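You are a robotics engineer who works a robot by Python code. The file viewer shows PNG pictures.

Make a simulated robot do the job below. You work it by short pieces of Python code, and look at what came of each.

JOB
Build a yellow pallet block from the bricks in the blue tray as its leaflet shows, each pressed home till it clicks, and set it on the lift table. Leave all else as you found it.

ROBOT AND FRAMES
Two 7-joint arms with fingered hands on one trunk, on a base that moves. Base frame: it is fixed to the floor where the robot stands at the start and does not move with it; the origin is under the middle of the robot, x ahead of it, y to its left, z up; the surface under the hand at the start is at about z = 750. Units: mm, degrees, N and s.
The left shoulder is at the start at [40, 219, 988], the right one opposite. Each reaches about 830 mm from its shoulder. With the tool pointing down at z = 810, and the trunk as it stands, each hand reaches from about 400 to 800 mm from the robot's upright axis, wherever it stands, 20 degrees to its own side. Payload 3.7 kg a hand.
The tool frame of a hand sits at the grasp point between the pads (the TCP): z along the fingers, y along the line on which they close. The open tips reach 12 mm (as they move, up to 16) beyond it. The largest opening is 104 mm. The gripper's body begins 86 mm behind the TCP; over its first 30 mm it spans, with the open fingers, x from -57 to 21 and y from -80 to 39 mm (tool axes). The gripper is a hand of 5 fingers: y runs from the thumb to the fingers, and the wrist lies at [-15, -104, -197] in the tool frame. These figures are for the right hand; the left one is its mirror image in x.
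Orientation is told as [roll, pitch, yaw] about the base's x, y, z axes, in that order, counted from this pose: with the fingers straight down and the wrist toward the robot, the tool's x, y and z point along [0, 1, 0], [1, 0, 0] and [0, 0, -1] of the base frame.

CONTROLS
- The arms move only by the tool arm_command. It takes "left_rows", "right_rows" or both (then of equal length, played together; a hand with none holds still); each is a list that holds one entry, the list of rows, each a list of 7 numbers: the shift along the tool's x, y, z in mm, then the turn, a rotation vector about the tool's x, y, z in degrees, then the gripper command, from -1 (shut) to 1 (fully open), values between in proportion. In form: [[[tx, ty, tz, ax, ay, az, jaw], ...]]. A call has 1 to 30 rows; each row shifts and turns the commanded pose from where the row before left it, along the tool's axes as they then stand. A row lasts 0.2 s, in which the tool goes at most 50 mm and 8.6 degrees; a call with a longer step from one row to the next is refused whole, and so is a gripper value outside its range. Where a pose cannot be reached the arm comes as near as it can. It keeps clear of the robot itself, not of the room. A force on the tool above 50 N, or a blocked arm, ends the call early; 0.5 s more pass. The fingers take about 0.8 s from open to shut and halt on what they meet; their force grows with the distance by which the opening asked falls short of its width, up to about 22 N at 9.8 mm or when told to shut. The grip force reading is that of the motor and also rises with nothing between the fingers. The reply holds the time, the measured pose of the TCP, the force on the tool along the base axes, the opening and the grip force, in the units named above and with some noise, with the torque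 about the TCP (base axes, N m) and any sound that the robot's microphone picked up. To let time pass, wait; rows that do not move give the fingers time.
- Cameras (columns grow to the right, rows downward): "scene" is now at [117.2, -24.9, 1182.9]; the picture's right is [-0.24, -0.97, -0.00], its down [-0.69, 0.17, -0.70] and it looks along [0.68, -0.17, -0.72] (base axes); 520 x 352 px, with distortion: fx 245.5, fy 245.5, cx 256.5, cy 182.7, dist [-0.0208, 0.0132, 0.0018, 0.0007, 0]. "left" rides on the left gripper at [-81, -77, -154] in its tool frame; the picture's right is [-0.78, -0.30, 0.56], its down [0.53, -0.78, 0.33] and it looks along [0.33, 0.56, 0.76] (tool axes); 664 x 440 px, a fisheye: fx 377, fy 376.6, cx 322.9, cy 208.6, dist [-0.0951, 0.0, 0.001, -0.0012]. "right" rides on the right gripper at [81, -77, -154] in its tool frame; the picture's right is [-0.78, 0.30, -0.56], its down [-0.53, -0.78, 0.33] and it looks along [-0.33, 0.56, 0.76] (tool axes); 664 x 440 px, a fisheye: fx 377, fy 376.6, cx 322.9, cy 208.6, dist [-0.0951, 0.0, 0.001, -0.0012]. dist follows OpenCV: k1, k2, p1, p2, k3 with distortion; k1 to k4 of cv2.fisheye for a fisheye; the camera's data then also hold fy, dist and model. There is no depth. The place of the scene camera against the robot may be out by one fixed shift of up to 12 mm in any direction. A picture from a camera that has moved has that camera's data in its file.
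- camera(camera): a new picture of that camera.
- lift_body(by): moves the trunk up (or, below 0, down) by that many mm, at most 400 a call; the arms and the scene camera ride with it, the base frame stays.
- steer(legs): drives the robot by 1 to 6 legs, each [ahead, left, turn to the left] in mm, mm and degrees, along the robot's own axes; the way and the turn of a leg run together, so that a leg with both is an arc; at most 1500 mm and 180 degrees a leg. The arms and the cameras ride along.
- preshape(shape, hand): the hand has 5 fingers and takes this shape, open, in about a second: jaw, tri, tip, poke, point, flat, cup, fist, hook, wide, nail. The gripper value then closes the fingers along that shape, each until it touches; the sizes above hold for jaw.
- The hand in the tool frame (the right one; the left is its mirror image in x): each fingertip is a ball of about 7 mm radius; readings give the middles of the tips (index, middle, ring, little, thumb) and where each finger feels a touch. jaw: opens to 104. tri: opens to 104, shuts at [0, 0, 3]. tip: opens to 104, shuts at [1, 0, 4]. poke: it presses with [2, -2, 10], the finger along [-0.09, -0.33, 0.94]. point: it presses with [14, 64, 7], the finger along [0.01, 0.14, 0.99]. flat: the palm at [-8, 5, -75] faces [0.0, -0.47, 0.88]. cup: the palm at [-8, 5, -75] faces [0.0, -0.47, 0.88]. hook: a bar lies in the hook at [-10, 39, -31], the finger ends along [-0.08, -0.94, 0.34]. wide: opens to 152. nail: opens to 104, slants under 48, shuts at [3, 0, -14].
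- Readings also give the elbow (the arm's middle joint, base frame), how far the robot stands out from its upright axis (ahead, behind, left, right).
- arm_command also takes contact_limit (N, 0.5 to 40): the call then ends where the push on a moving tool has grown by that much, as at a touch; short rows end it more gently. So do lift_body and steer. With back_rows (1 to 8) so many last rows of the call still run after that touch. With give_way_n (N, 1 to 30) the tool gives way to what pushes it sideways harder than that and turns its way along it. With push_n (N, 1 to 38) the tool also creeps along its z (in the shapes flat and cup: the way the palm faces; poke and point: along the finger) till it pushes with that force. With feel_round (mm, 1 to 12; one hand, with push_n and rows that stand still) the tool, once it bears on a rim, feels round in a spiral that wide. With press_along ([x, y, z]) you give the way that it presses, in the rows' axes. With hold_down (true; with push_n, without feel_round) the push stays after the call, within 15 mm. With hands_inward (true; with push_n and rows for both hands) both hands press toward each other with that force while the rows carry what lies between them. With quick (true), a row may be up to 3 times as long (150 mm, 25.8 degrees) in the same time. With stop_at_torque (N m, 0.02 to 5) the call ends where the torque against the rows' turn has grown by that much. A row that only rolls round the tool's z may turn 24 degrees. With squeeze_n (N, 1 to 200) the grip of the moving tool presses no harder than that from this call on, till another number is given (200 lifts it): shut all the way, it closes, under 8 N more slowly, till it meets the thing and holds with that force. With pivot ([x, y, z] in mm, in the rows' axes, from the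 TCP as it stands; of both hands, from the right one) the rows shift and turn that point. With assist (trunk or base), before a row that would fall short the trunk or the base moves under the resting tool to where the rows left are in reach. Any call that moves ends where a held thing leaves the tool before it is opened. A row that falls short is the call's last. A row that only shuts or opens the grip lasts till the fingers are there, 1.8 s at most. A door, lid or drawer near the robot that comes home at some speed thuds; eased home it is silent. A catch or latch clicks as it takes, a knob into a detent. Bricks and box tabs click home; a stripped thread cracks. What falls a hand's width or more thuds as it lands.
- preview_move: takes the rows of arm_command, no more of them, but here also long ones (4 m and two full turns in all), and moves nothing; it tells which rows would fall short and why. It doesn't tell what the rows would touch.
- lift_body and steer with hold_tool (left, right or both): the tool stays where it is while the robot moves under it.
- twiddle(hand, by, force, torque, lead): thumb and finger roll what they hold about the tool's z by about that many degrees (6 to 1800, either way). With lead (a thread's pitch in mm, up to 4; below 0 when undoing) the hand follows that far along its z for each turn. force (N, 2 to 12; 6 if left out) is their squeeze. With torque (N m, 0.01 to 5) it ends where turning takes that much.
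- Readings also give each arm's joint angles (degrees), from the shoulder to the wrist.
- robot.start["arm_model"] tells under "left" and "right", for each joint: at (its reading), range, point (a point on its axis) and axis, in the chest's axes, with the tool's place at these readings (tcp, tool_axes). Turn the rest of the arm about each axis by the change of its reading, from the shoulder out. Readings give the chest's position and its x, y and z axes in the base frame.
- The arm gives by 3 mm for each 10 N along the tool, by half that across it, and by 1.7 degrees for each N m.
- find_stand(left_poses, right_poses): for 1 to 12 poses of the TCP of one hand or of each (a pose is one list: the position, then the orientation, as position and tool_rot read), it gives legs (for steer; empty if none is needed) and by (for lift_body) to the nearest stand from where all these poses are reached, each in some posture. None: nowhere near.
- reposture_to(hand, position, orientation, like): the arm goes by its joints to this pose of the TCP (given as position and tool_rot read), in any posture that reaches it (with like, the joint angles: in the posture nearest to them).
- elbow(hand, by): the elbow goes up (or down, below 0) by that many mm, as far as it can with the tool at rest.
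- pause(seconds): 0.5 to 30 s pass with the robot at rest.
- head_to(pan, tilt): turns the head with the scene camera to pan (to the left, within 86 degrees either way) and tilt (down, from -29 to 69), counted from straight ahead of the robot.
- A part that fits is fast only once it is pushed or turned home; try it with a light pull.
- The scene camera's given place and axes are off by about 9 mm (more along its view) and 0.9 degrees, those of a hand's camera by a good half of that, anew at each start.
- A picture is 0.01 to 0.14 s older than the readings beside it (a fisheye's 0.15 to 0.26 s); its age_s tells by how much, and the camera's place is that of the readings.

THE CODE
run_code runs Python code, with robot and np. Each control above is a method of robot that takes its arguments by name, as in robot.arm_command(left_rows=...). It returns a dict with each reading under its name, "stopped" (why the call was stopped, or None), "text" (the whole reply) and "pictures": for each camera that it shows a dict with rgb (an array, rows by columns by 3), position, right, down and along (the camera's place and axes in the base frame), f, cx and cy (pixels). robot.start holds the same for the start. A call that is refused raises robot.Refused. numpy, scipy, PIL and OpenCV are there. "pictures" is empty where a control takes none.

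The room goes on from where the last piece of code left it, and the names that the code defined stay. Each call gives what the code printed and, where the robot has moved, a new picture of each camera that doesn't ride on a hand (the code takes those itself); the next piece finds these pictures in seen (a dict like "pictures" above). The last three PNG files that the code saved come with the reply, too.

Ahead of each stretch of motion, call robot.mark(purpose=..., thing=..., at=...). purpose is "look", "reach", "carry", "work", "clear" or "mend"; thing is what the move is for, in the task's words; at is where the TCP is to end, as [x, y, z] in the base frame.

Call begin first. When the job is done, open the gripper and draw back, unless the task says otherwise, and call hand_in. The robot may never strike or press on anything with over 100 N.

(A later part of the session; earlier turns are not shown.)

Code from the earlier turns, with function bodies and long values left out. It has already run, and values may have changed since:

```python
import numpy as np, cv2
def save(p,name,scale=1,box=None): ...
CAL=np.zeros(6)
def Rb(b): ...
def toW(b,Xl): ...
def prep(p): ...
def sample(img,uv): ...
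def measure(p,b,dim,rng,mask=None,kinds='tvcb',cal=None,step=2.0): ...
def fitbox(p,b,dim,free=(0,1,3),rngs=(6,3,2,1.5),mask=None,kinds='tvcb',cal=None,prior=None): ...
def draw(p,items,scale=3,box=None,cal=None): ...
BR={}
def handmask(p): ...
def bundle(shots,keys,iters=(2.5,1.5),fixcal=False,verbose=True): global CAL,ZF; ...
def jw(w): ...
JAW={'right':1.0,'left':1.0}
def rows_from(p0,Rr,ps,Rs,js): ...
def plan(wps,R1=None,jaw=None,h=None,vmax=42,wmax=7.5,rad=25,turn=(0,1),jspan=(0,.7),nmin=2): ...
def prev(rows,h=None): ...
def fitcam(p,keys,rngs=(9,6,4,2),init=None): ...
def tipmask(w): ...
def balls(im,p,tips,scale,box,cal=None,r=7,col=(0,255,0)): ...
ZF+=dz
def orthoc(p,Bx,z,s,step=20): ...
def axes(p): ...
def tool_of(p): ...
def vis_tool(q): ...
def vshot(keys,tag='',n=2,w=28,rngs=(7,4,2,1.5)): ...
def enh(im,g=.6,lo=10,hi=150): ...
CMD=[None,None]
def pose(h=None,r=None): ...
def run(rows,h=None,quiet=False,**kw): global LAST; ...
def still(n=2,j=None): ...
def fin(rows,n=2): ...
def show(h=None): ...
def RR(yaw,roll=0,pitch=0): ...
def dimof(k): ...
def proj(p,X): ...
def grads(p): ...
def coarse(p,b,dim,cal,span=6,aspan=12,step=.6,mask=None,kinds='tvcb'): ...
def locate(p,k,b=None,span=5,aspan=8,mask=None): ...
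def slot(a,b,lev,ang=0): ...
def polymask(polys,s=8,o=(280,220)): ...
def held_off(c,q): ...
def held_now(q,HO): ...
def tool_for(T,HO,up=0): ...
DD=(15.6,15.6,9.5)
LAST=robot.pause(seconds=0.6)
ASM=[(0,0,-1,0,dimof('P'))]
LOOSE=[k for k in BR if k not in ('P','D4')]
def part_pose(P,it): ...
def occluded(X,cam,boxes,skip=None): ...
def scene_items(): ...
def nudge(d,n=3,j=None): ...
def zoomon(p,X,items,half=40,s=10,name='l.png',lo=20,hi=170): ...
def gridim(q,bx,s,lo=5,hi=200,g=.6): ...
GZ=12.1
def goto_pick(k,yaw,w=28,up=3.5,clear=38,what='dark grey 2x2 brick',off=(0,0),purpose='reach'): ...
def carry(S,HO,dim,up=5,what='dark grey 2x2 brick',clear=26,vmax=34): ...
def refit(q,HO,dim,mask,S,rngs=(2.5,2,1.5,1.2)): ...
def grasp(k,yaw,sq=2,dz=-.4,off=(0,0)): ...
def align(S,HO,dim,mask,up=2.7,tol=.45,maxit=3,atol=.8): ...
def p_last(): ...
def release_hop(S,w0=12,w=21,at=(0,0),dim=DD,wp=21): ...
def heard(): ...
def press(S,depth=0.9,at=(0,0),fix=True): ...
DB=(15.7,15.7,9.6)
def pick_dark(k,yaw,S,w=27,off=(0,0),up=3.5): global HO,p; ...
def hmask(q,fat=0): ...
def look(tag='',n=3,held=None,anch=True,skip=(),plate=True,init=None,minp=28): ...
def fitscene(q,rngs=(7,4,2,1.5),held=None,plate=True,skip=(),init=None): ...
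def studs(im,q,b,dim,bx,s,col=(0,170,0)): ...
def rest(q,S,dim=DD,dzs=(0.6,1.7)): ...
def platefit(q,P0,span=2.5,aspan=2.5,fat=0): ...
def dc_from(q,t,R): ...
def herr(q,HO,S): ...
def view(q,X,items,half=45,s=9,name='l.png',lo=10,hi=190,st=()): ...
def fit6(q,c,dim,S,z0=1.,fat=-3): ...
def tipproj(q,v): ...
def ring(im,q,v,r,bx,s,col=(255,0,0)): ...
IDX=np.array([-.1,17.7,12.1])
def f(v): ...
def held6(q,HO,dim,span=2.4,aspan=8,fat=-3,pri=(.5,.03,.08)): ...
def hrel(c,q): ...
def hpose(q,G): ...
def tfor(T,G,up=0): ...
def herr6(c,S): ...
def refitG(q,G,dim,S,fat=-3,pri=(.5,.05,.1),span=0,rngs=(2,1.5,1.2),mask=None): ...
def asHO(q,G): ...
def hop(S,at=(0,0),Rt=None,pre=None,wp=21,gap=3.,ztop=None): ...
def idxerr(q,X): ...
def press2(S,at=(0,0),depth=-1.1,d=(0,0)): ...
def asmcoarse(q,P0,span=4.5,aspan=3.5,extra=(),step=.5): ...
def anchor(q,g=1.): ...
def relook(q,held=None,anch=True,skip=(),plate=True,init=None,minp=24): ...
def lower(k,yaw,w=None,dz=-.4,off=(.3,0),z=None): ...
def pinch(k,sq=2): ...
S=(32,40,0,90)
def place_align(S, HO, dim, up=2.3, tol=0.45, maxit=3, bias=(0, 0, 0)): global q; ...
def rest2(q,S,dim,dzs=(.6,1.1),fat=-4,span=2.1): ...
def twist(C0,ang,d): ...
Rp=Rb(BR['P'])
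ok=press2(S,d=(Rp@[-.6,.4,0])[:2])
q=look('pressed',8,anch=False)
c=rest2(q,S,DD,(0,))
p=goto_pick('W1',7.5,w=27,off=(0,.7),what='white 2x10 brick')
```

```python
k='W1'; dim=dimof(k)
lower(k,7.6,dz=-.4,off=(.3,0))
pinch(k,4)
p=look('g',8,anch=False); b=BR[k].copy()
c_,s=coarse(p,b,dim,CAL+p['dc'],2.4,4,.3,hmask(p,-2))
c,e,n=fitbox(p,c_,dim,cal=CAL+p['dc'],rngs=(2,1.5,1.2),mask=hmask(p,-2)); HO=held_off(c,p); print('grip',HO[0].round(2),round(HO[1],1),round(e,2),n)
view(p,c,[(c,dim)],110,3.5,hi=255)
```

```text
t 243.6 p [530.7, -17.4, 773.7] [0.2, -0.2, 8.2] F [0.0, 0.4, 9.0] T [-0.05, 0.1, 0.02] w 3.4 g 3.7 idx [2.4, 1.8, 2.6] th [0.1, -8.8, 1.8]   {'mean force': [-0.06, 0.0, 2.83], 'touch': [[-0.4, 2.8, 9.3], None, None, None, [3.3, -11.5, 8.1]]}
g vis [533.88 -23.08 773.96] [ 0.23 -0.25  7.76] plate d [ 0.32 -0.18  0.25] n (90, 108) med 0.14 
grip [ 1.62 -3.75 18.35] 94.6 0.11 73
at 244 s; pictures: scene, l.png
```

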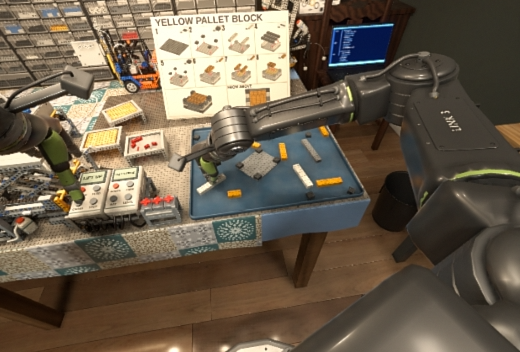

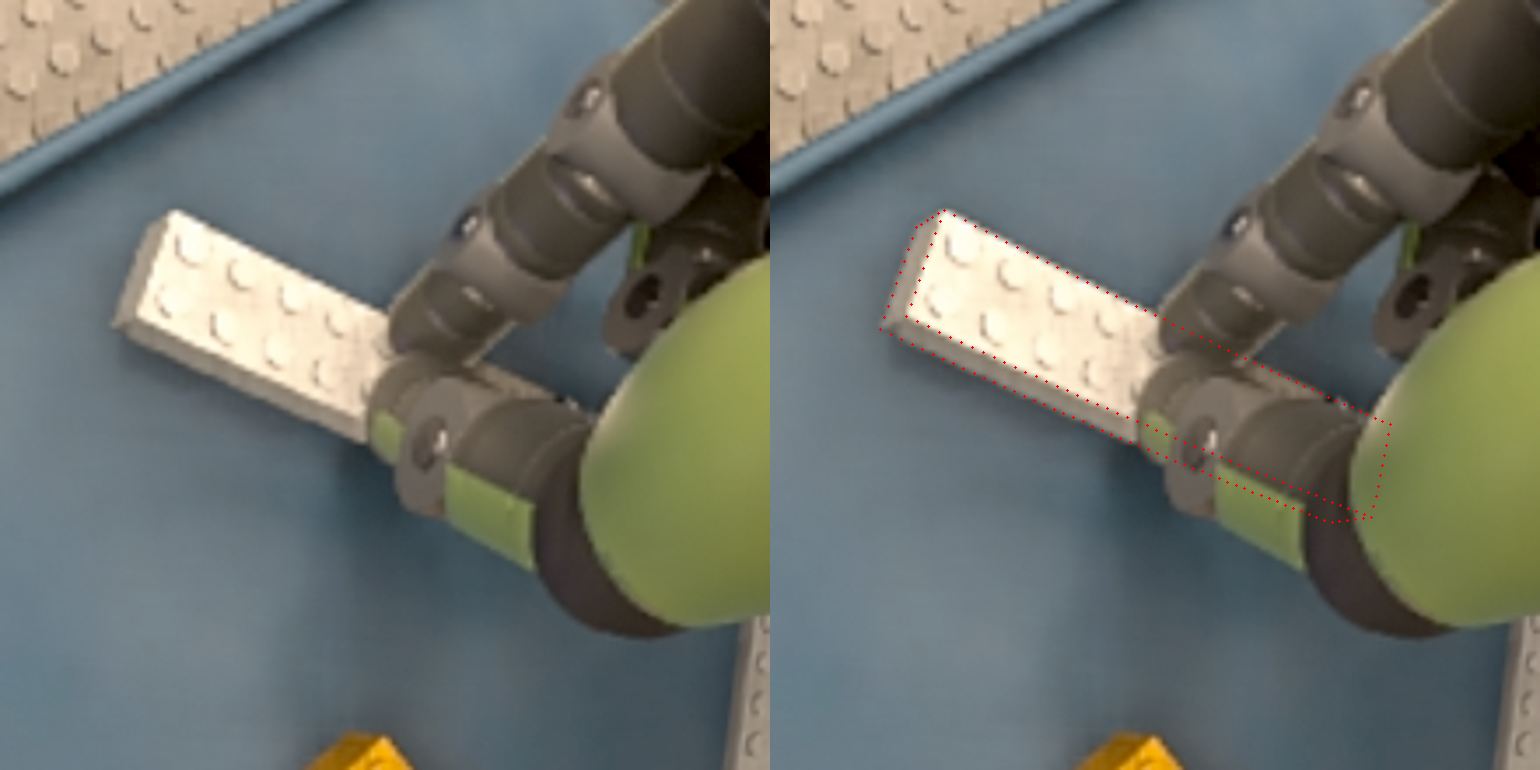

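```python
BR[k]=c.copy(); b=BR[k]
robot.mark(purpose='mend',thing='white 2x10 brick',at=[round(b[0]),round(b[1]),767])
R=RR(b[3]-94); tp=np.array([b[0],b[1],ZF+GZ-.6])-R@np.array([.3,0,0])
c0=CMD[0].copy()
rows=[nudge([0,0,6],0,-1)[0],nudge([0,0,6],0,-1)[0]]; CMD[0]=c0+[0,0,12]; JAW['right']=-1
r2=plan([tp+[0,0,13]],R,jw(25),nmin=2,jspan=(0,1)); sv=CMD[1].copy(); CMD[0]=tp+[0,0,13]; CMD[1]=R; JAW['right']=jw(25)
r3=plan([tp],R,vmax=5)
CMD[0]=c0; CMD[1]=sv
run(fin(rows+r2+r3,3))
p=look('low',6,anch=False); b=locate(p,k,span=3,aspan=3,mask=hmask(p,-2)); print(held_off(b,p)); BR[k]=b
pinch(k,2)
p=look('g',8,anch=False)
c_,s=coarse(p,b,dim,CAL+p['dc'],2.4,4,.3,hmask(p,-2))
c,e,n=fitbox(p,c_,dim,cal=CAL+p['dc'],rngs=(2,1.5,1.2),mask=hmask(p,-2)); HO=held_off(c,p); print('grip',HO[0].round(2),round(HO[1],1),round(e,2),n)
view(p,c,[(c,dim)],70,5.5,hi=255)
```

```text
t 246.0 p [526.5, -18.7, 768.0] [0.0, 0.0, 8.6] F [0.1, -0.1, -0.6] T [0.02, 0.0, 0.01] w 22.3 g 0.1 idx [0.5, 19.0, 3.9] th [0.5, -20.1, 3.2]   {'mean force': [-0.14, 0.06, -0.05]}
low vis [529.61 -22.64 768.38] [-0.19 -0.04  8.23] plate d [-0.28 -0.23 -0.34] n (84, 91) med 0.16 
W1 at [529.21 -22.47 755.6  102.61] moved [-0.8  -0.57  0.21] score 9.9 err 0.16 n 102
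(array([ 0.26792664, -0.38028085, 12.77510326]), np.float64(94.37899006219972))
t 247.7 p [527.4, -15.7, 773.4] [0.6, -0.3, 8.7] F [-0.4, 1.6, 15.0] T [0.36, -0.25, -0.05] w 0.1 g 2.2 idx [1.7, 3.5, 4.5] th [-0.8, -8.4, 3.2]   {'mean force': [0.18, 0.26, 6.04]}
g vis [528.09 -18.33 775.55] [ 0.58 -0.69  8.63] plate d [-1.07  0.82  0.88] n (57, 117) med 0.16 
grip [-2.41 -1.61 19.91] 96.4 0.22 69
at 248 s; pictures: scene, l.png
```

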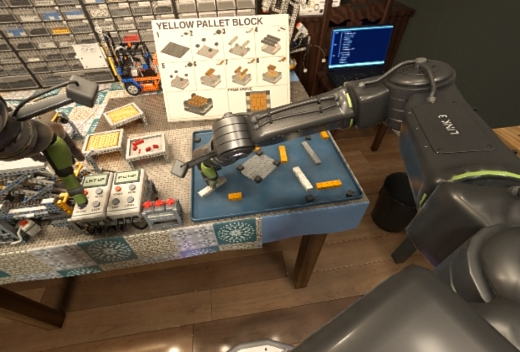

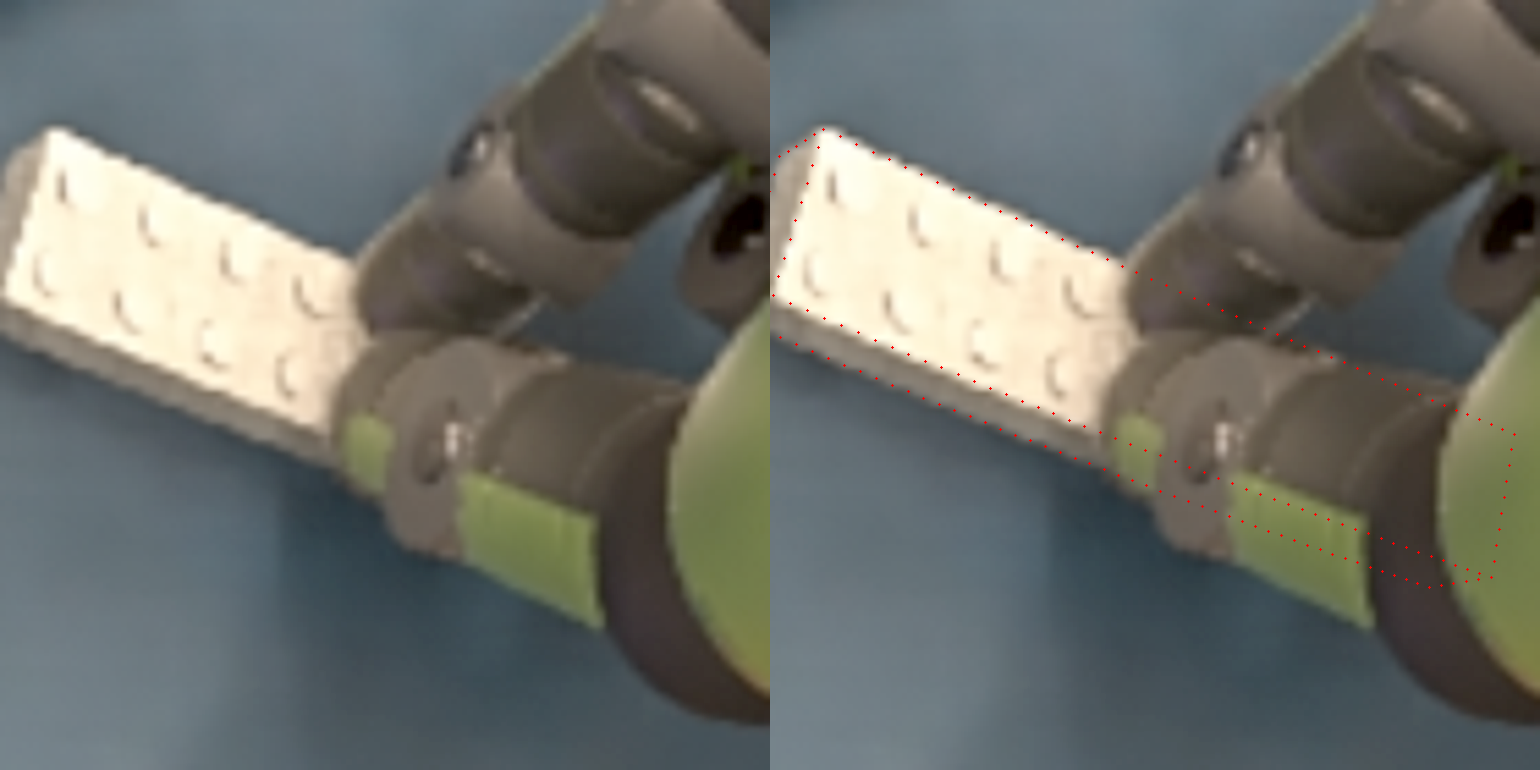

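```python
R=RR(b[3]-94,0,-3); tp=np.array([b[0],b[1],ZF+GZ-.9])-R@np.array([.3,0,4])*[1,1,0]
c0=CMD[0].copy()
rows=[nudge([0,0,6],0,-1)[0],nudge([0,0,6],0,-1)[0]]; CMD[0]=c0+[0,0,12]; JAW['right']=-1
r2=plan([tp+[0,0,14]],R,jw(29),nmin=2,jspan=(0,1)); sv=CMD[1].copy(); CMD[0]=tp+[0,0,14]; CMD[1]=R; JAW['right']=jw(29)
r3=plan([tp],R,vmax=5)
CMD[0]=c0; CMD[1]=sv
run(fin(rows+r2+r3,4))
p=look('low',8,anch=False); b=locate(p,k,span=4,aspan=4,mask=hmask(p,-2)); print(held_off(b,p)); BR[k]=b
save(draw(p,scene_items()+[(b,dim)],2,None,CAL+p['dc']),'r.png')
```

```text
t 250.2 p [525.7, -18.9, 767.6] [0.1, -2.9, 9.0] F [-0.9, -1.5, 4.3] T [0.02, 0.13, 0.03] w 30.5 g 0.1 idx [-0.1, 21.6, 3.8] th [-0.6, -22.0, 3.9]   {'mean force': [-0.72, -0.34, 2.94]}
low vis [529.31 -23.27 768.21] [ 0.05 -3.    8.53] plate d [ 1.22 -0.56 -0.48] n (72, 86) med 0.12 
W1 at [528.44 -26.03 755.6  104.51] moved [-0.77 -3.56  1.9 ] score 9.9 err 0.17 n 104
(array([-2.61211179, -1.92922553, 12.52716781]), np.float64(95.9830517878877))
at 250 s; pictures: scene, r.png
```

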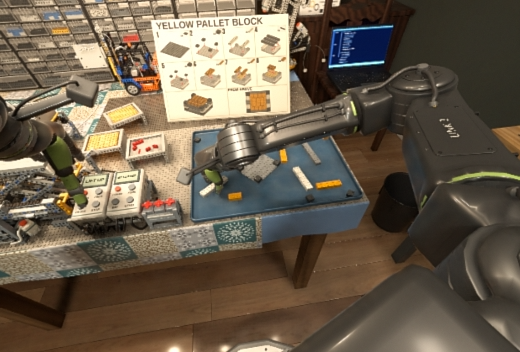

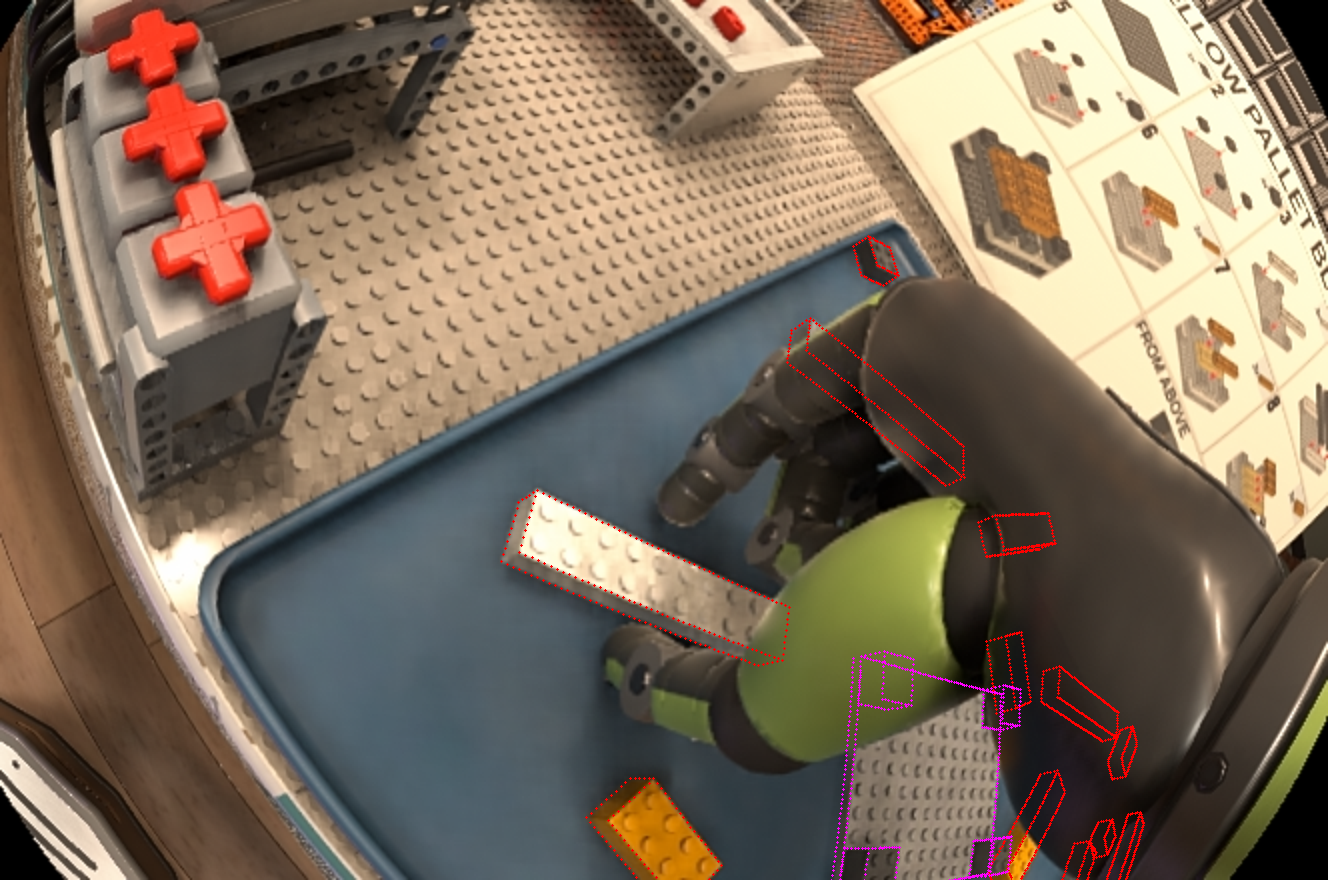

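```python
print(CMD[0],p['vt'])
R=RR(b[3]-94.5,0,-1.3); tp=np.array([b[0],b[1],0])-R@np.array([.3,0,4])*[1,1,0]
dxy=(tp-p['vt'])[:2]; tp=np.r_[CMD[0][:2]+dxy,CMD[0][2]+.3]
run(fin(plan([CMD[0]*.5+tp*.5+[0,0,1.2],tp],R,jw(21),vmax=2.5,rad=1),4))
p=look('low',8,anch=False); b=locate(p,k,span=2,aspan=2,mask=hmask(p,-2)); ho=held_off(b,p); print(ho); BR[k]=b
if ho[0][2]<12.3:
    pinch(k,1.5)
    p=look('g',8,anch=False)
    c_,s=coarse(p,b,dim,CAL+p['dc'],3,4,.3,hmask(p,-2))
    c,e,n=fitbox(p,c_,dim,cal=CAL+p['dc'],rngs=(2,1.5,1.2),mask=hmask(p,-2)); HO=held_off(c,p); print('grip',HO[0].round(2),round(HO[1],1),round(e,2),n)
    view(p,c,[(c,dim)],70,5.5,hi=255)
```

```text
[529.0477385  -22.79628078 766.80082783] [529.31408871 -23.26923333 768.2130379 ]
t 251.9 p [525.1, -20.5, 767.9] [0.2, -1.4, 10.4] F [0.4, -0.1, -1.2] T [0.01, -0.02, 0.02] w 22.1 g 0.0 idx [1.2, 16.8, 4.4] th [0.4, -17.9, 3.4]   {'mean force': [-0.14, -0.05, 0.23]}
low vis [527.82 -26.13 768.41] [ 0.07 -1.4   9.92] plate d [ 0.04 -0.19  0.07] n (81, 91) med 0.12 
W1 at [528.35 -25.92 755.6  104.55] moved [-0.09  0.11  0.04] score 9.2 err 0.14 n 97
(array([ 0.10184251,  0.24031584, 12.8213437 ]), np.float64(94.62589217725102))
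at 252 s; pictures: scene
```

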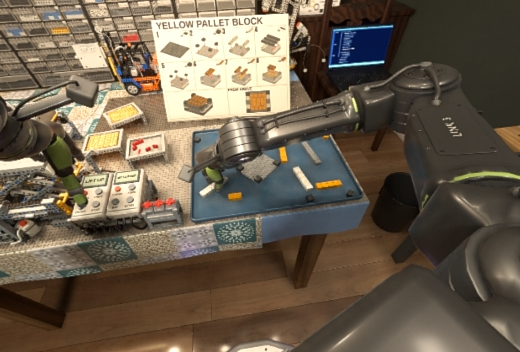

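```python
run([nudge([0,0,-1.2],0)[0]]+still(3))
p=look('low',8,anch=False); b=locate(p,k,span=1,aspan=1,mask=hmask(p,-2)); ho=held_off(b,p); print(ho); BR[k]=b
if ho[0][2]<12.3 or LAST['right_mean force'][2]>.8:
    pinch(k,1.5)
    p=look('g',8,anch=False)
    c_,s=coarse(p,b,dim,CAL+p['dc'],3,4,.3,hmask(p,-2))
    c,e,n=fitbox(p,c_,dim,cal=CAL+p['dc'],rngs=(2,1.5,1.2),mask=hmask(p,-2)); HO=held_off(c,p); print('grip',HO[0].round(2),round(HO[1],1),round(e,2),n)
    view(p,c,[(c,dim)],70,5.5,hi=255)
```

```text
t 252.8 p [524.7, -22.2, 765.2] [0.2, -1.4, 10.4] F [-0.6, -0.4, 0.7] T [0.02, 0.02, 0.04] w 22.3 g 0.0 idx [-0.1, 16.6, 2.9] th [0.2, -18.3, 3.7]   {'mean force': [-0.16, -0.02, 1.27]}
low vis [527.83 -26.29 767.39] [ 0.02 -1.46  9.88] plate d [-0.01  0.01 -0.2 ] n (80, 89) med 0.12 
W1 at [528.33 -26.05 755.6  104.57] moved [-0.02 -0.13  0.02] score 9.4 err 0.14 n 98
(array([ 0.13972011,  0.23520587, 11.79871564]), np.float64(94.68331230843171))
t 254.5 p [527.0, -19.6, 772.2] [0.4, -1.8, 10.5] F [2.0, 1.5, 5.4] T [-0.19, 0.2, 0.02] w 0.1 g 1.7 idx [1.7, 4.2, 4.3] th [0.0, -8.9, 3.1]   {'mean force': [0.14, -0.08, 6.42], 'touch': [[-1.8, 5.5, 10.6], None, None, None, [-3.0, -7.5, 8.7]]}
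g vis [529.64 -24.36 774.34] [ 0.26 -1.84  9.95] plate d [0.03 0.02 0.06] n (85, 120) med 0.12 
grip [-0.86 -2.12 18.67] 94.7 0.14 69
at 255 s; pictures: scene, l.png
```

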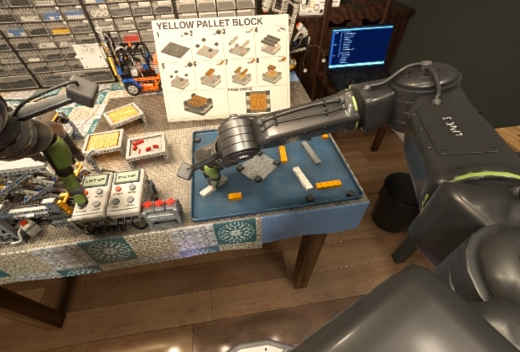

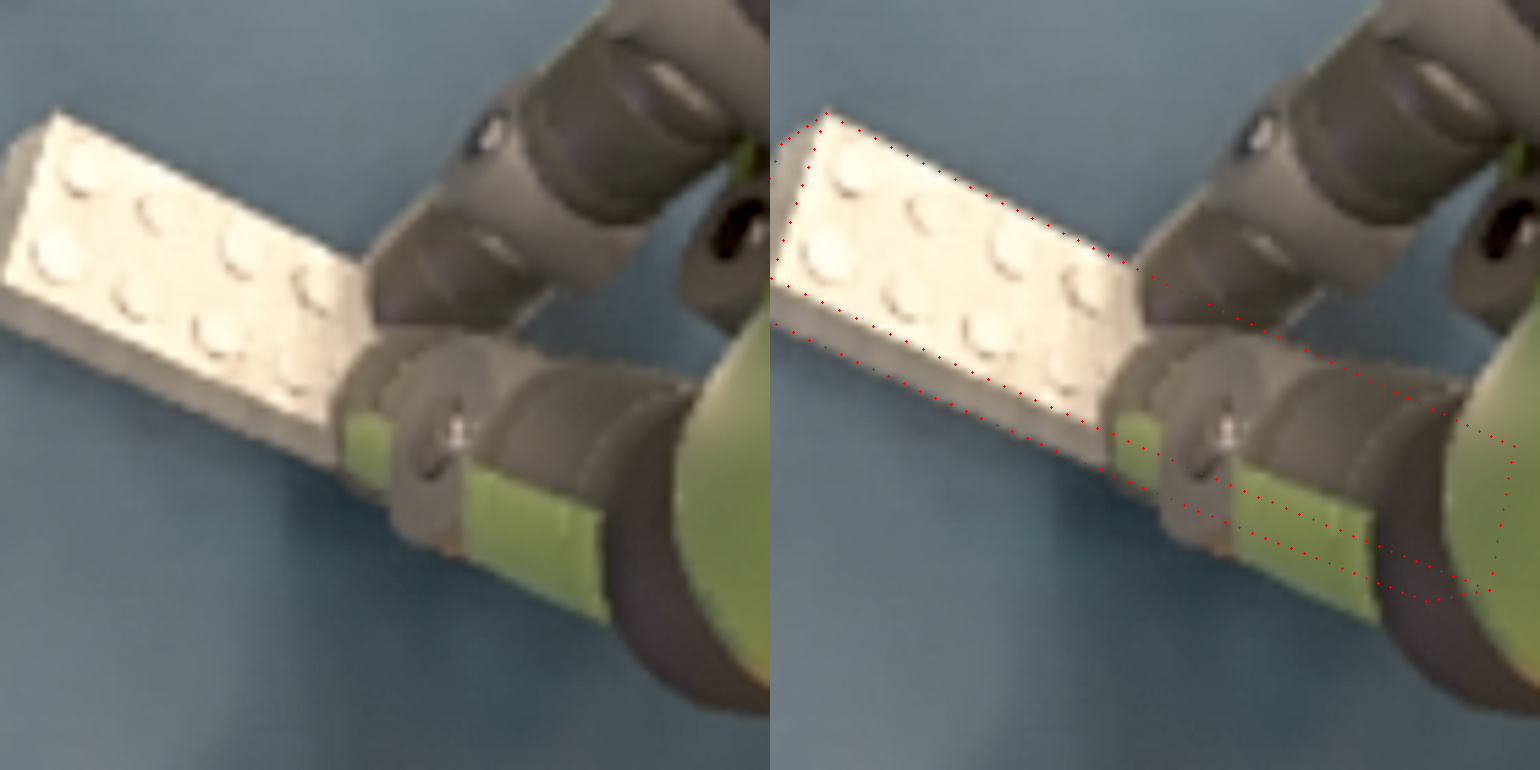

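```python
b=c.copy(); BR[k]=b
R=RR(b[3]-93,0,-1); tp=np.array([b[0],b[1],766.3])-R@np.array([.3,0,4])*[1,1,0]
c0=CMD[0].copy()
rows=[nudge([0,0,7],0,-1)[0],nudge([0,0,6],0,-1)[0]]; CMD[0]=c0+[0,0,13]; JAW['right']=-1
r2=plan([tp+[0,0,14]],R,jw(28),nmin=2,jspan=(0,1)); sv=CMD[1].copy(); CMD[0]=tp+[0,0,14]; CMD[1]=R; JAW['right']=jw(28)
r3=plan([tp],R,vmax=5)
CMD[0]=c0; CMD[1]=sv
run(fin(rows+r2+r3,4))
p=look('low',8,anch=False); b=locate(p,k,span=4,aspan=4,mask=hmask(p,-2)); print(held_off(b,p)); BR[k]=b
run(still(4,jw(12)),squeeze_n=200)
p=look('12',8,anch=False); b=locate(p,k,span=3,aspan=3,mask=hmask(p,-2)); print(held_off(b,p)); BR[k]=b
view(p,b,[(b,dim)],45,8,hi=255)
```

```text
t 257.0 p [525.8, -20.6, 767.5] [0.3, -1.0, 12.0] F [-0.9, 0.6, 2.8] T [-0.02, 0.1, 0.04] w 28.3 g 0.1 idx [0.0, 22.8, 3.6] th [0.6, -22.1, 2.5]   {'mean force': [-0.31, 0.12, 1.82]}
low vis [528.52 -25.34 768.29] [ 0.32 -1.04 11.39] plate d [-0.25 -0.13 -0.04] n (65, 82) med 0.07 
W1 at [526.02 -29.09 755.6  104.97] moved [-2.27 -3.71  0.34] score 9.0 err 0.16 n 95
(array([-3.26056025, -3.42516633, 12.61176578]), np.float64(93.57954228642616))
t 258.9 p [525.7, -20.7, 767.3] [0.3, -1.0, 12.0] F [-1.0, 0.0, 0.8] T [0.0, 0.0, -0.02] w 15.0 g 7.0 idx [1.5, 12.5, 4.0] th [-0.3, -14.1, 3.1]   {'mean force': [-0.1, -0.03, 0.96], 'touch': [[1.7, 7.7, 2.6], None, None, None, [0.8, -9.0, 2.9]]}
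12 vis [528.33 -25.32 767.96] [ 0.3  -1.08 11.44] plate d [0.06 0.17 0.03] n (69, 79) med 0.11 
W1 at [529.35 -28.08 755.6  102.91] moved [ 3.34  1.01 -2.06] score 7.3 err 0.15 n 75
(array([-2.97368513,  0.22288543, 12.35214196]), np.float64(91.47276658059282))
at 259 s; pictures: scene, l.png
```

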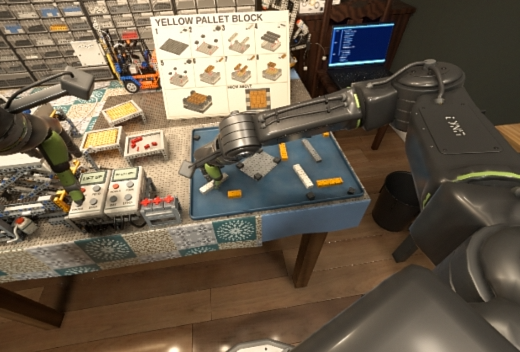

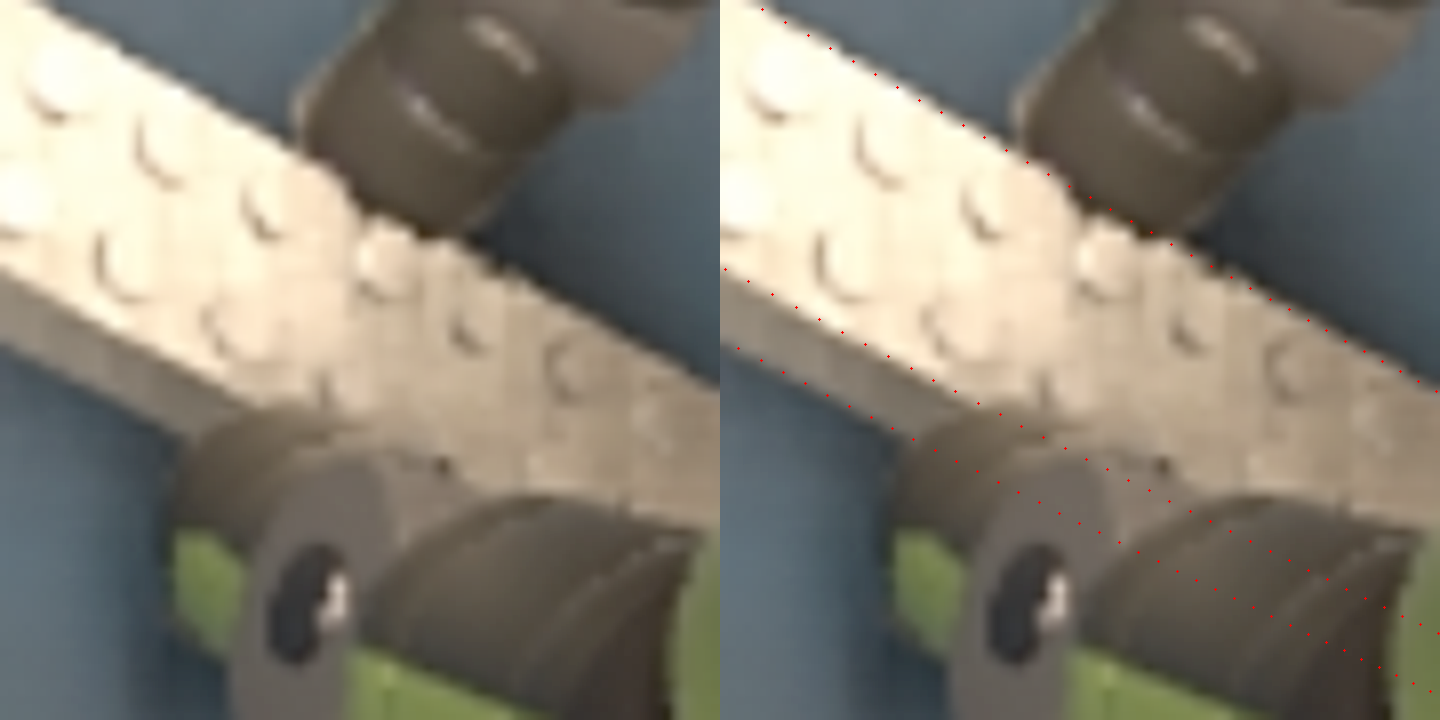

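```python
LOOSE=[x for x in LOOSE if x!=k]
anchor(p,.0); CMD[0][2]+=.6
HO=held_off(b,p); HO=(HO[0]*[1,1,0]+[0,0,12.2],HO[1])
S=(0,40,1,180)
q=carry(S,HO,dim,up=5,what='white 2x10 brick',clear=20)
c,h=held6(q,HO,dim,span=2.4,aspan=3,fat=-1,pri=(.5,.1,.02))
print(herr6(c,S).round(2))
view(q,c,[(c,dim)]+scene_items(),110,3.6,hi=255)
```

```text
vis-cmd [0.05 0.37 1.66] [ 0.31 -0.02 -0.18]
t 265.4 p [513.8, -120.1, 784.4] [0.0, 0.0, 106.9] F [0.2, -0.5, -0.7] T [0.0, -0.02, 0.02] w 11.7 g 2.3 idx [1.5, 13.6, 3.7] th [-0.3, -14.1, 3.1]   {'mean force': [-0.06, -0.08, -0.14], 'touch': [[1.3, 7.8, 3.6], None, None, None, [0.9, -7.9, 2.3]]}
hover vis [ 516.1  -121.57  786.08] [ -0.33   0.23 106.59] plate d [0.45 0.1  0.32] n (228, 159) med 0.13   vis-cmd [0.88 1.56 0.48] [-0.13 -0.38  0.01]
held [-2.84 -0.45 12.28] 90.4 tilt [ 0.8 -0.6] e 0.10 n 72
[ 1.01  0.53  5.42 -1.33  0.81 -0.57]
at 265 s; pictures: scene, l.png
```

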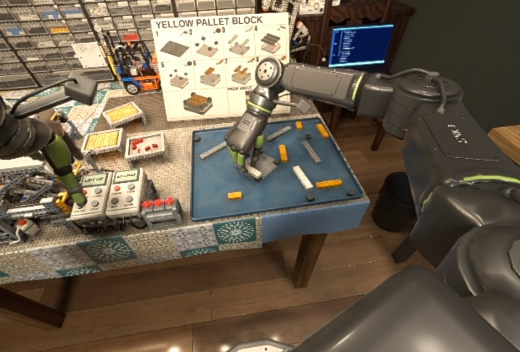

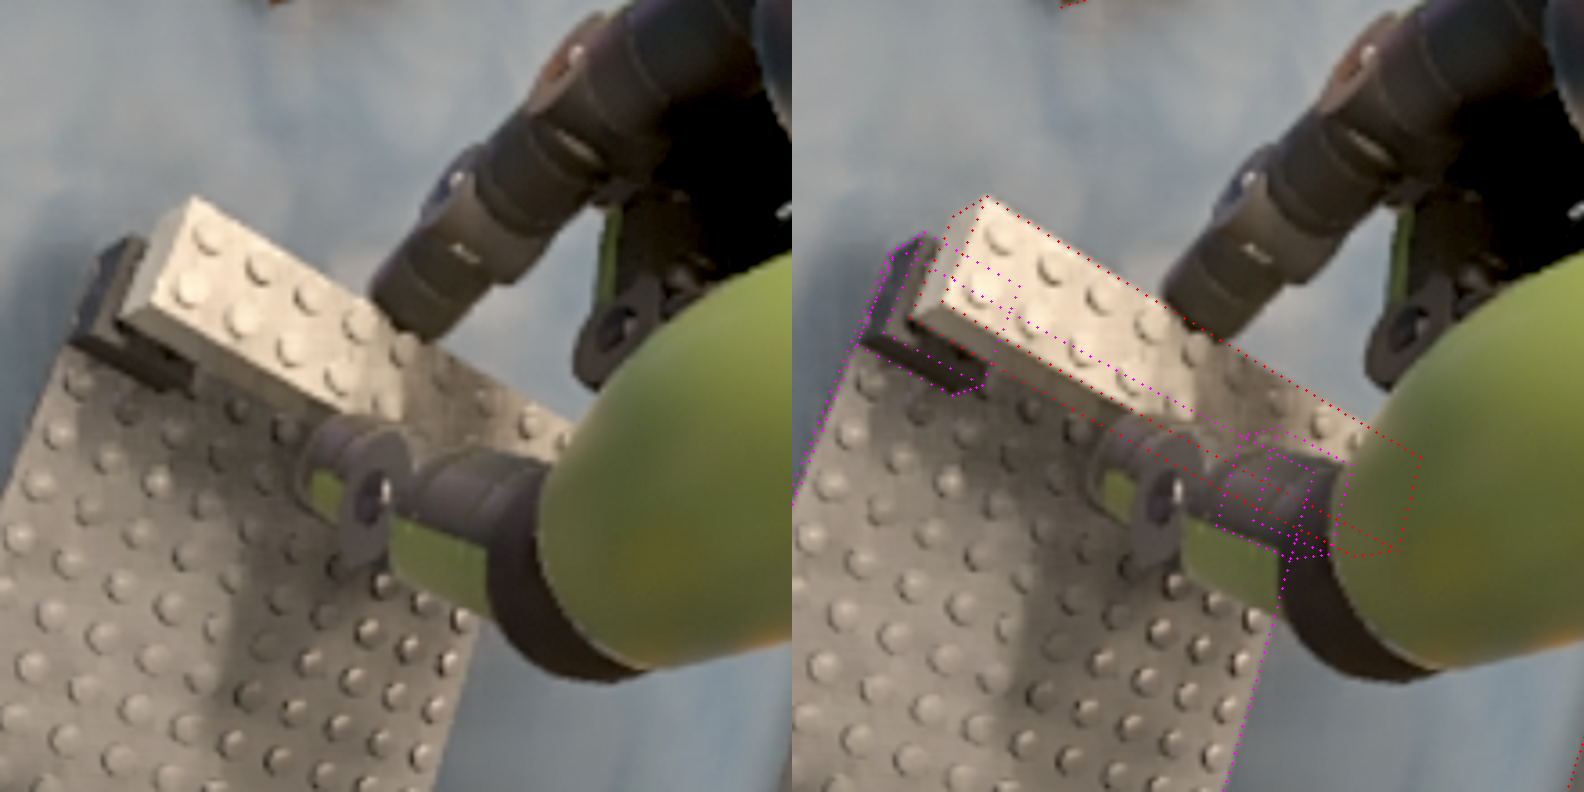

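```python
HO=h
e=place_align(S,HO,dim,up=2.8,tol=.5,maxit=2)
c,h=held6(q,HO,dim,span=.9,aspan=1,fat=-1,pri=(.5,.1,.02)); print(herr6(c,S).round(2))
view(q,toW(c,np.array([20,0,0])),[(c,dim)]+scene_items(),70,5.6,hi=255)
```

```text
al vis [ 515.44 -121.83  783.58] [  0.06  -0.23 107.92] plate d [ 0.01  0.01 -0.03] n (244, 146) med 0.14   vis-cmd [0.03 0.66 0.1 ] [ 0.2   0.13 -0.01]
   err [0.19 0.66 2.89 0.02] [0.0, -0.14, -0.23] 
al vis [ 515.42 -121.85  783.59] [  0.06  -0.18 107.91] plate d [-0.    0.06  0.05] n (240, 142) med 0.13   vis-cmd [-0.03  0.66  0.11] [-0.01  0.01 -0.01]
   err [ 0.19  0.58  2.91 -0.03] [-0.21, -0.15, 0.3] 
held [-3.13 -0.74 12.49] 90.4 tilt [ 4.  -0.4] e 0.11 n 76
[ 0.48  0.29  2.7  -0.04  4.03 -0.44]
at 268 s; pictures: scene, l.png
```

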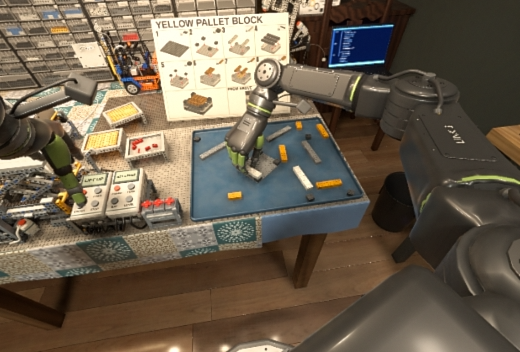

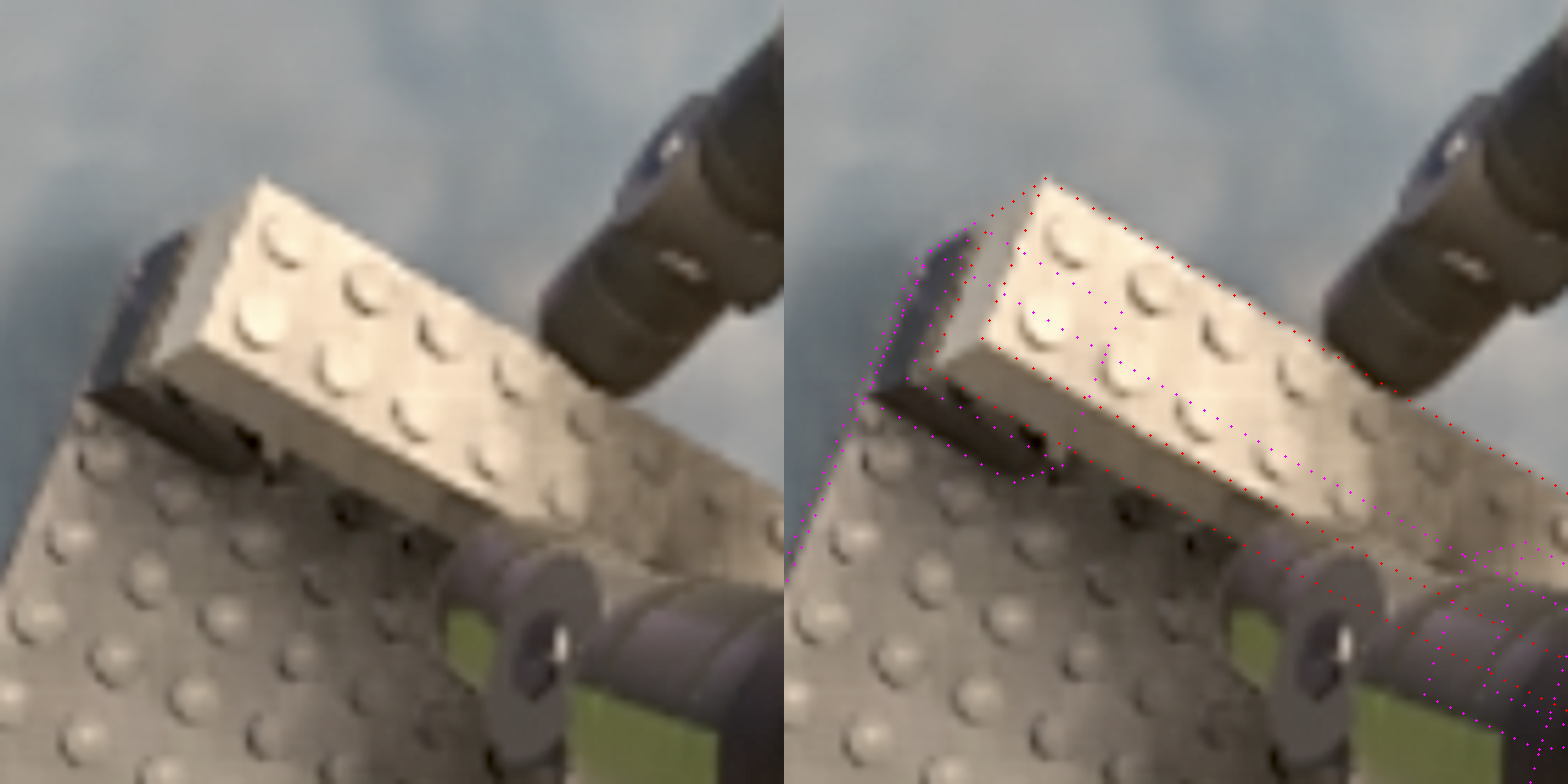

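```python
Rp=Rb(BR['P'])
run([nudge(Rp@[-.25,-.35,-1.2],0)[0],nudge([0,0,-1.5],0)[0],nudge([0,0,-1.5],0)[0]]+still(3))
q=look('in',8,(HO,dim),anch=False); print(herr(q,HO,S).round(2))
c=rest2(q,S,dim,fat=-1,span=1.5)
view(q,toW(c,np.array([20,0,0])),[(c,dim)]+scene_items(),70,5.6,hi=255)
```

```text
t 269.6 p [513.3, -119.8, 778.4] [0.4, -0.5, 108.3] F [0.2, -0.4, 1.7] T [-0.01, -0.03, 0.01] w 12.2 g 0.3 idx [-0.1, 14.8, 3.6] th [-0.5, -14.3, 2.9]   {'mean force': [-0.14, -0.32, 0.98], 'touch': [[-0.6, 7.9, 4.0], None, None, None, [-0.1, -8.3, 3.1]]}
in vis [ 516.01 -121.95  779.57] [  0.07  -0.19 107.92] plate d [-0.03 -0.04 -0.  ] n (236, 136) med 0.15 
[ 0.76  0.34 -1.11 -0.02]
  rest [1.13 1.27 0.6  0.28] 0.12 73 6.7
  rest [0.98 1.01 1.1  0.27] 0.1 73 6.7
at 270 s; pictures: scene, l.png
```

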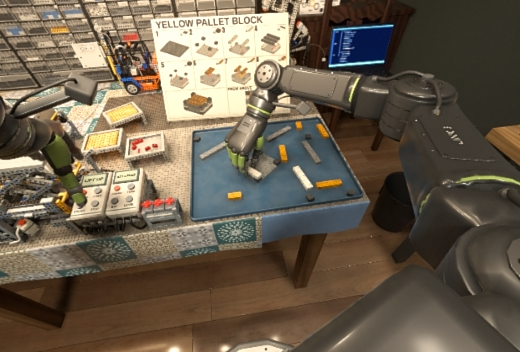

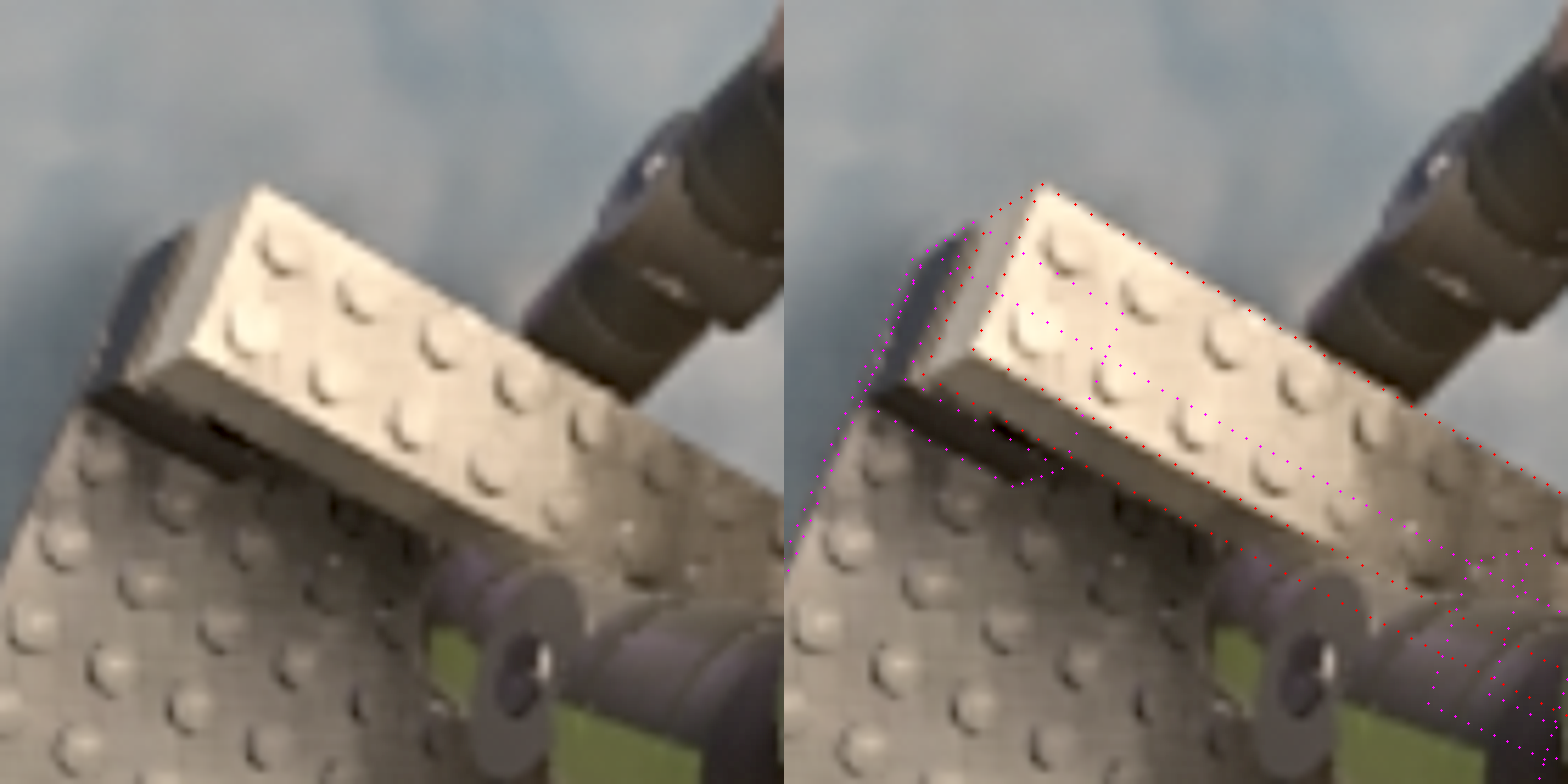

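```python
run([nudge(Rp@[-.8,-.6,-.4],0)[0]]+still(4))
q=look('in',8,(HO,dim),anch=False); print(herr(q,HO,S).round(2))
c=rest2(q,S,dim,(.6,1.1,1.7),fat=-1,span=1.5)
view(q,toW(c,np.array([20,0,0])),[(c,dim)]+scene_items(),70,5.6,hi=255)
```

```text
t 270.7 p [513.7, -119.1, 778.0] [0.4, -0.5, 108.3] F [1.4, 0.3, -0.1] T [-0.04, 0.0, -0.02] w 12.2 g 0.7 idx [-0.1, 14.8, 3.6] th [0.3, -14.1, 3.0]   {'mean force': [0.12, 0.17, 0.68], 'touch': [[-0.2, 7.9, 3.8], None, None, None, [-0.2, -7.5, 2.8]]}
in vis [ 514.7  -122.8   779.23] [  0.05  -0.23 107.92] plate d [-0.52  0.57  0.1 ] n (247, 136) med 0.16 
[-0.37 -0.76 -1.45 -0.12]
  rest [ 0.19  0.32  0.6  -0.16] 0.09 73 7.0
  rest [ 0.04  0.04  1.1  -0.21] 0.11 72 7.0
  rest [-0.15 -0.28  1.7  -0.24] 0.12 72 6.9
at 271 s; pictures: scene, l.png
```

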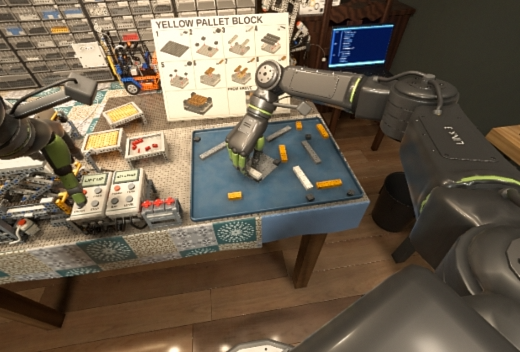

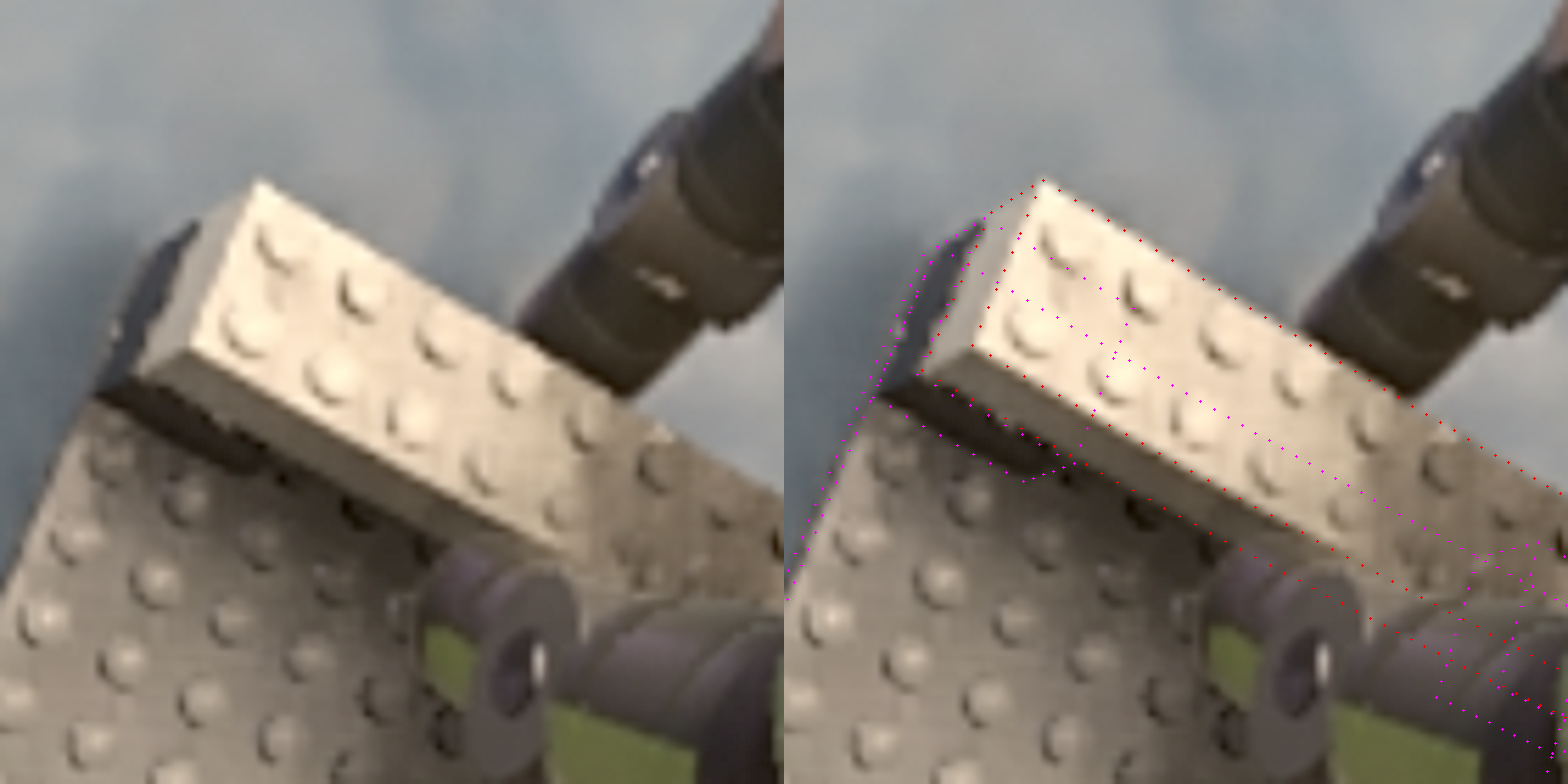

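```python
robot.mark(purpose='work',thing='white 2x10 brick',at=[493,-150,777])
q=hop(S,at=(32,0),pre=[(.7,17),(1.5,21)])
c=rest2(q,S,dim,(1.1,),fat=-1,span=1.5)
X=toW(slot(*S),np.array([32,0,9.6])); e_=idxerr(q,X); print(e_.round(2))
if abs(herr6(c,S)[:2]).max()<.7:
    d=(X-(CMD[0]+CMD[1]@IDX))[:2]
    ok=press2(S,at=(32,0),d=d); print(ok)
    q=look('pressed',8,anch=False); c=fit6(q,slot(*S),dim,S,.5,-1)
view(q,toW(c,np.array([10,0,0])),[(c,dim)]+scene_items(),70,5.6,hi=255)
```

```text
t 273.7 p [490.6, -147.2, 792.7] [0.4, -0.5, 108.2] F [0.4, -0.1, 0.6] T [0.01, -0.01, 0.02] w 18.8 g 0.0 idx [0.2, 17.8, 4.3] th [-0.5, -17.9, 3.0]   {'mean force': [-0.26, -0.47, 0.13]}
hop vis [ 492.87 -149.03  794.84] [  0.06  -0.21 107.9 ] plate d [-0.02 -0.24  0.03] n (309, 211) med 0.13   vis-cmd [ 0.23 -0.5   0.1 ] [ 0.03  0.01 -0.01]
  rest [-0.01  0.18  1.1   0.03] 0.09 72 6.7
[ 0.17 -0.31  4.81]
t 276.0 p [488.5, -143.4, 789.4] [0.1, -1.2, 108.5] F [-5.7, -1.6, 26.7] T [0.4, 0.28, 0.1] w 18.1 g 0.2 idx [-0.5, 15.0, 4.2] th [-0.5, -17.9, 3.0]   {'mean force': [-5.54, -0.52, 25.13], 'touch': [[2.9, 16.5, 12.4], None, None, None, None]}
False
pressed vis [ 491.33 -145.47  790.53] [ -0.2   -0.87 108.2 ] plate d [-0.01  0.02  0.11] n (291, 188) med 0.14 
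fit6 [ 0.06 -0.17  0.8  -0.16] [0.4 1.4] 0.11 65
at 276 s; pictures: scene, l.png
```

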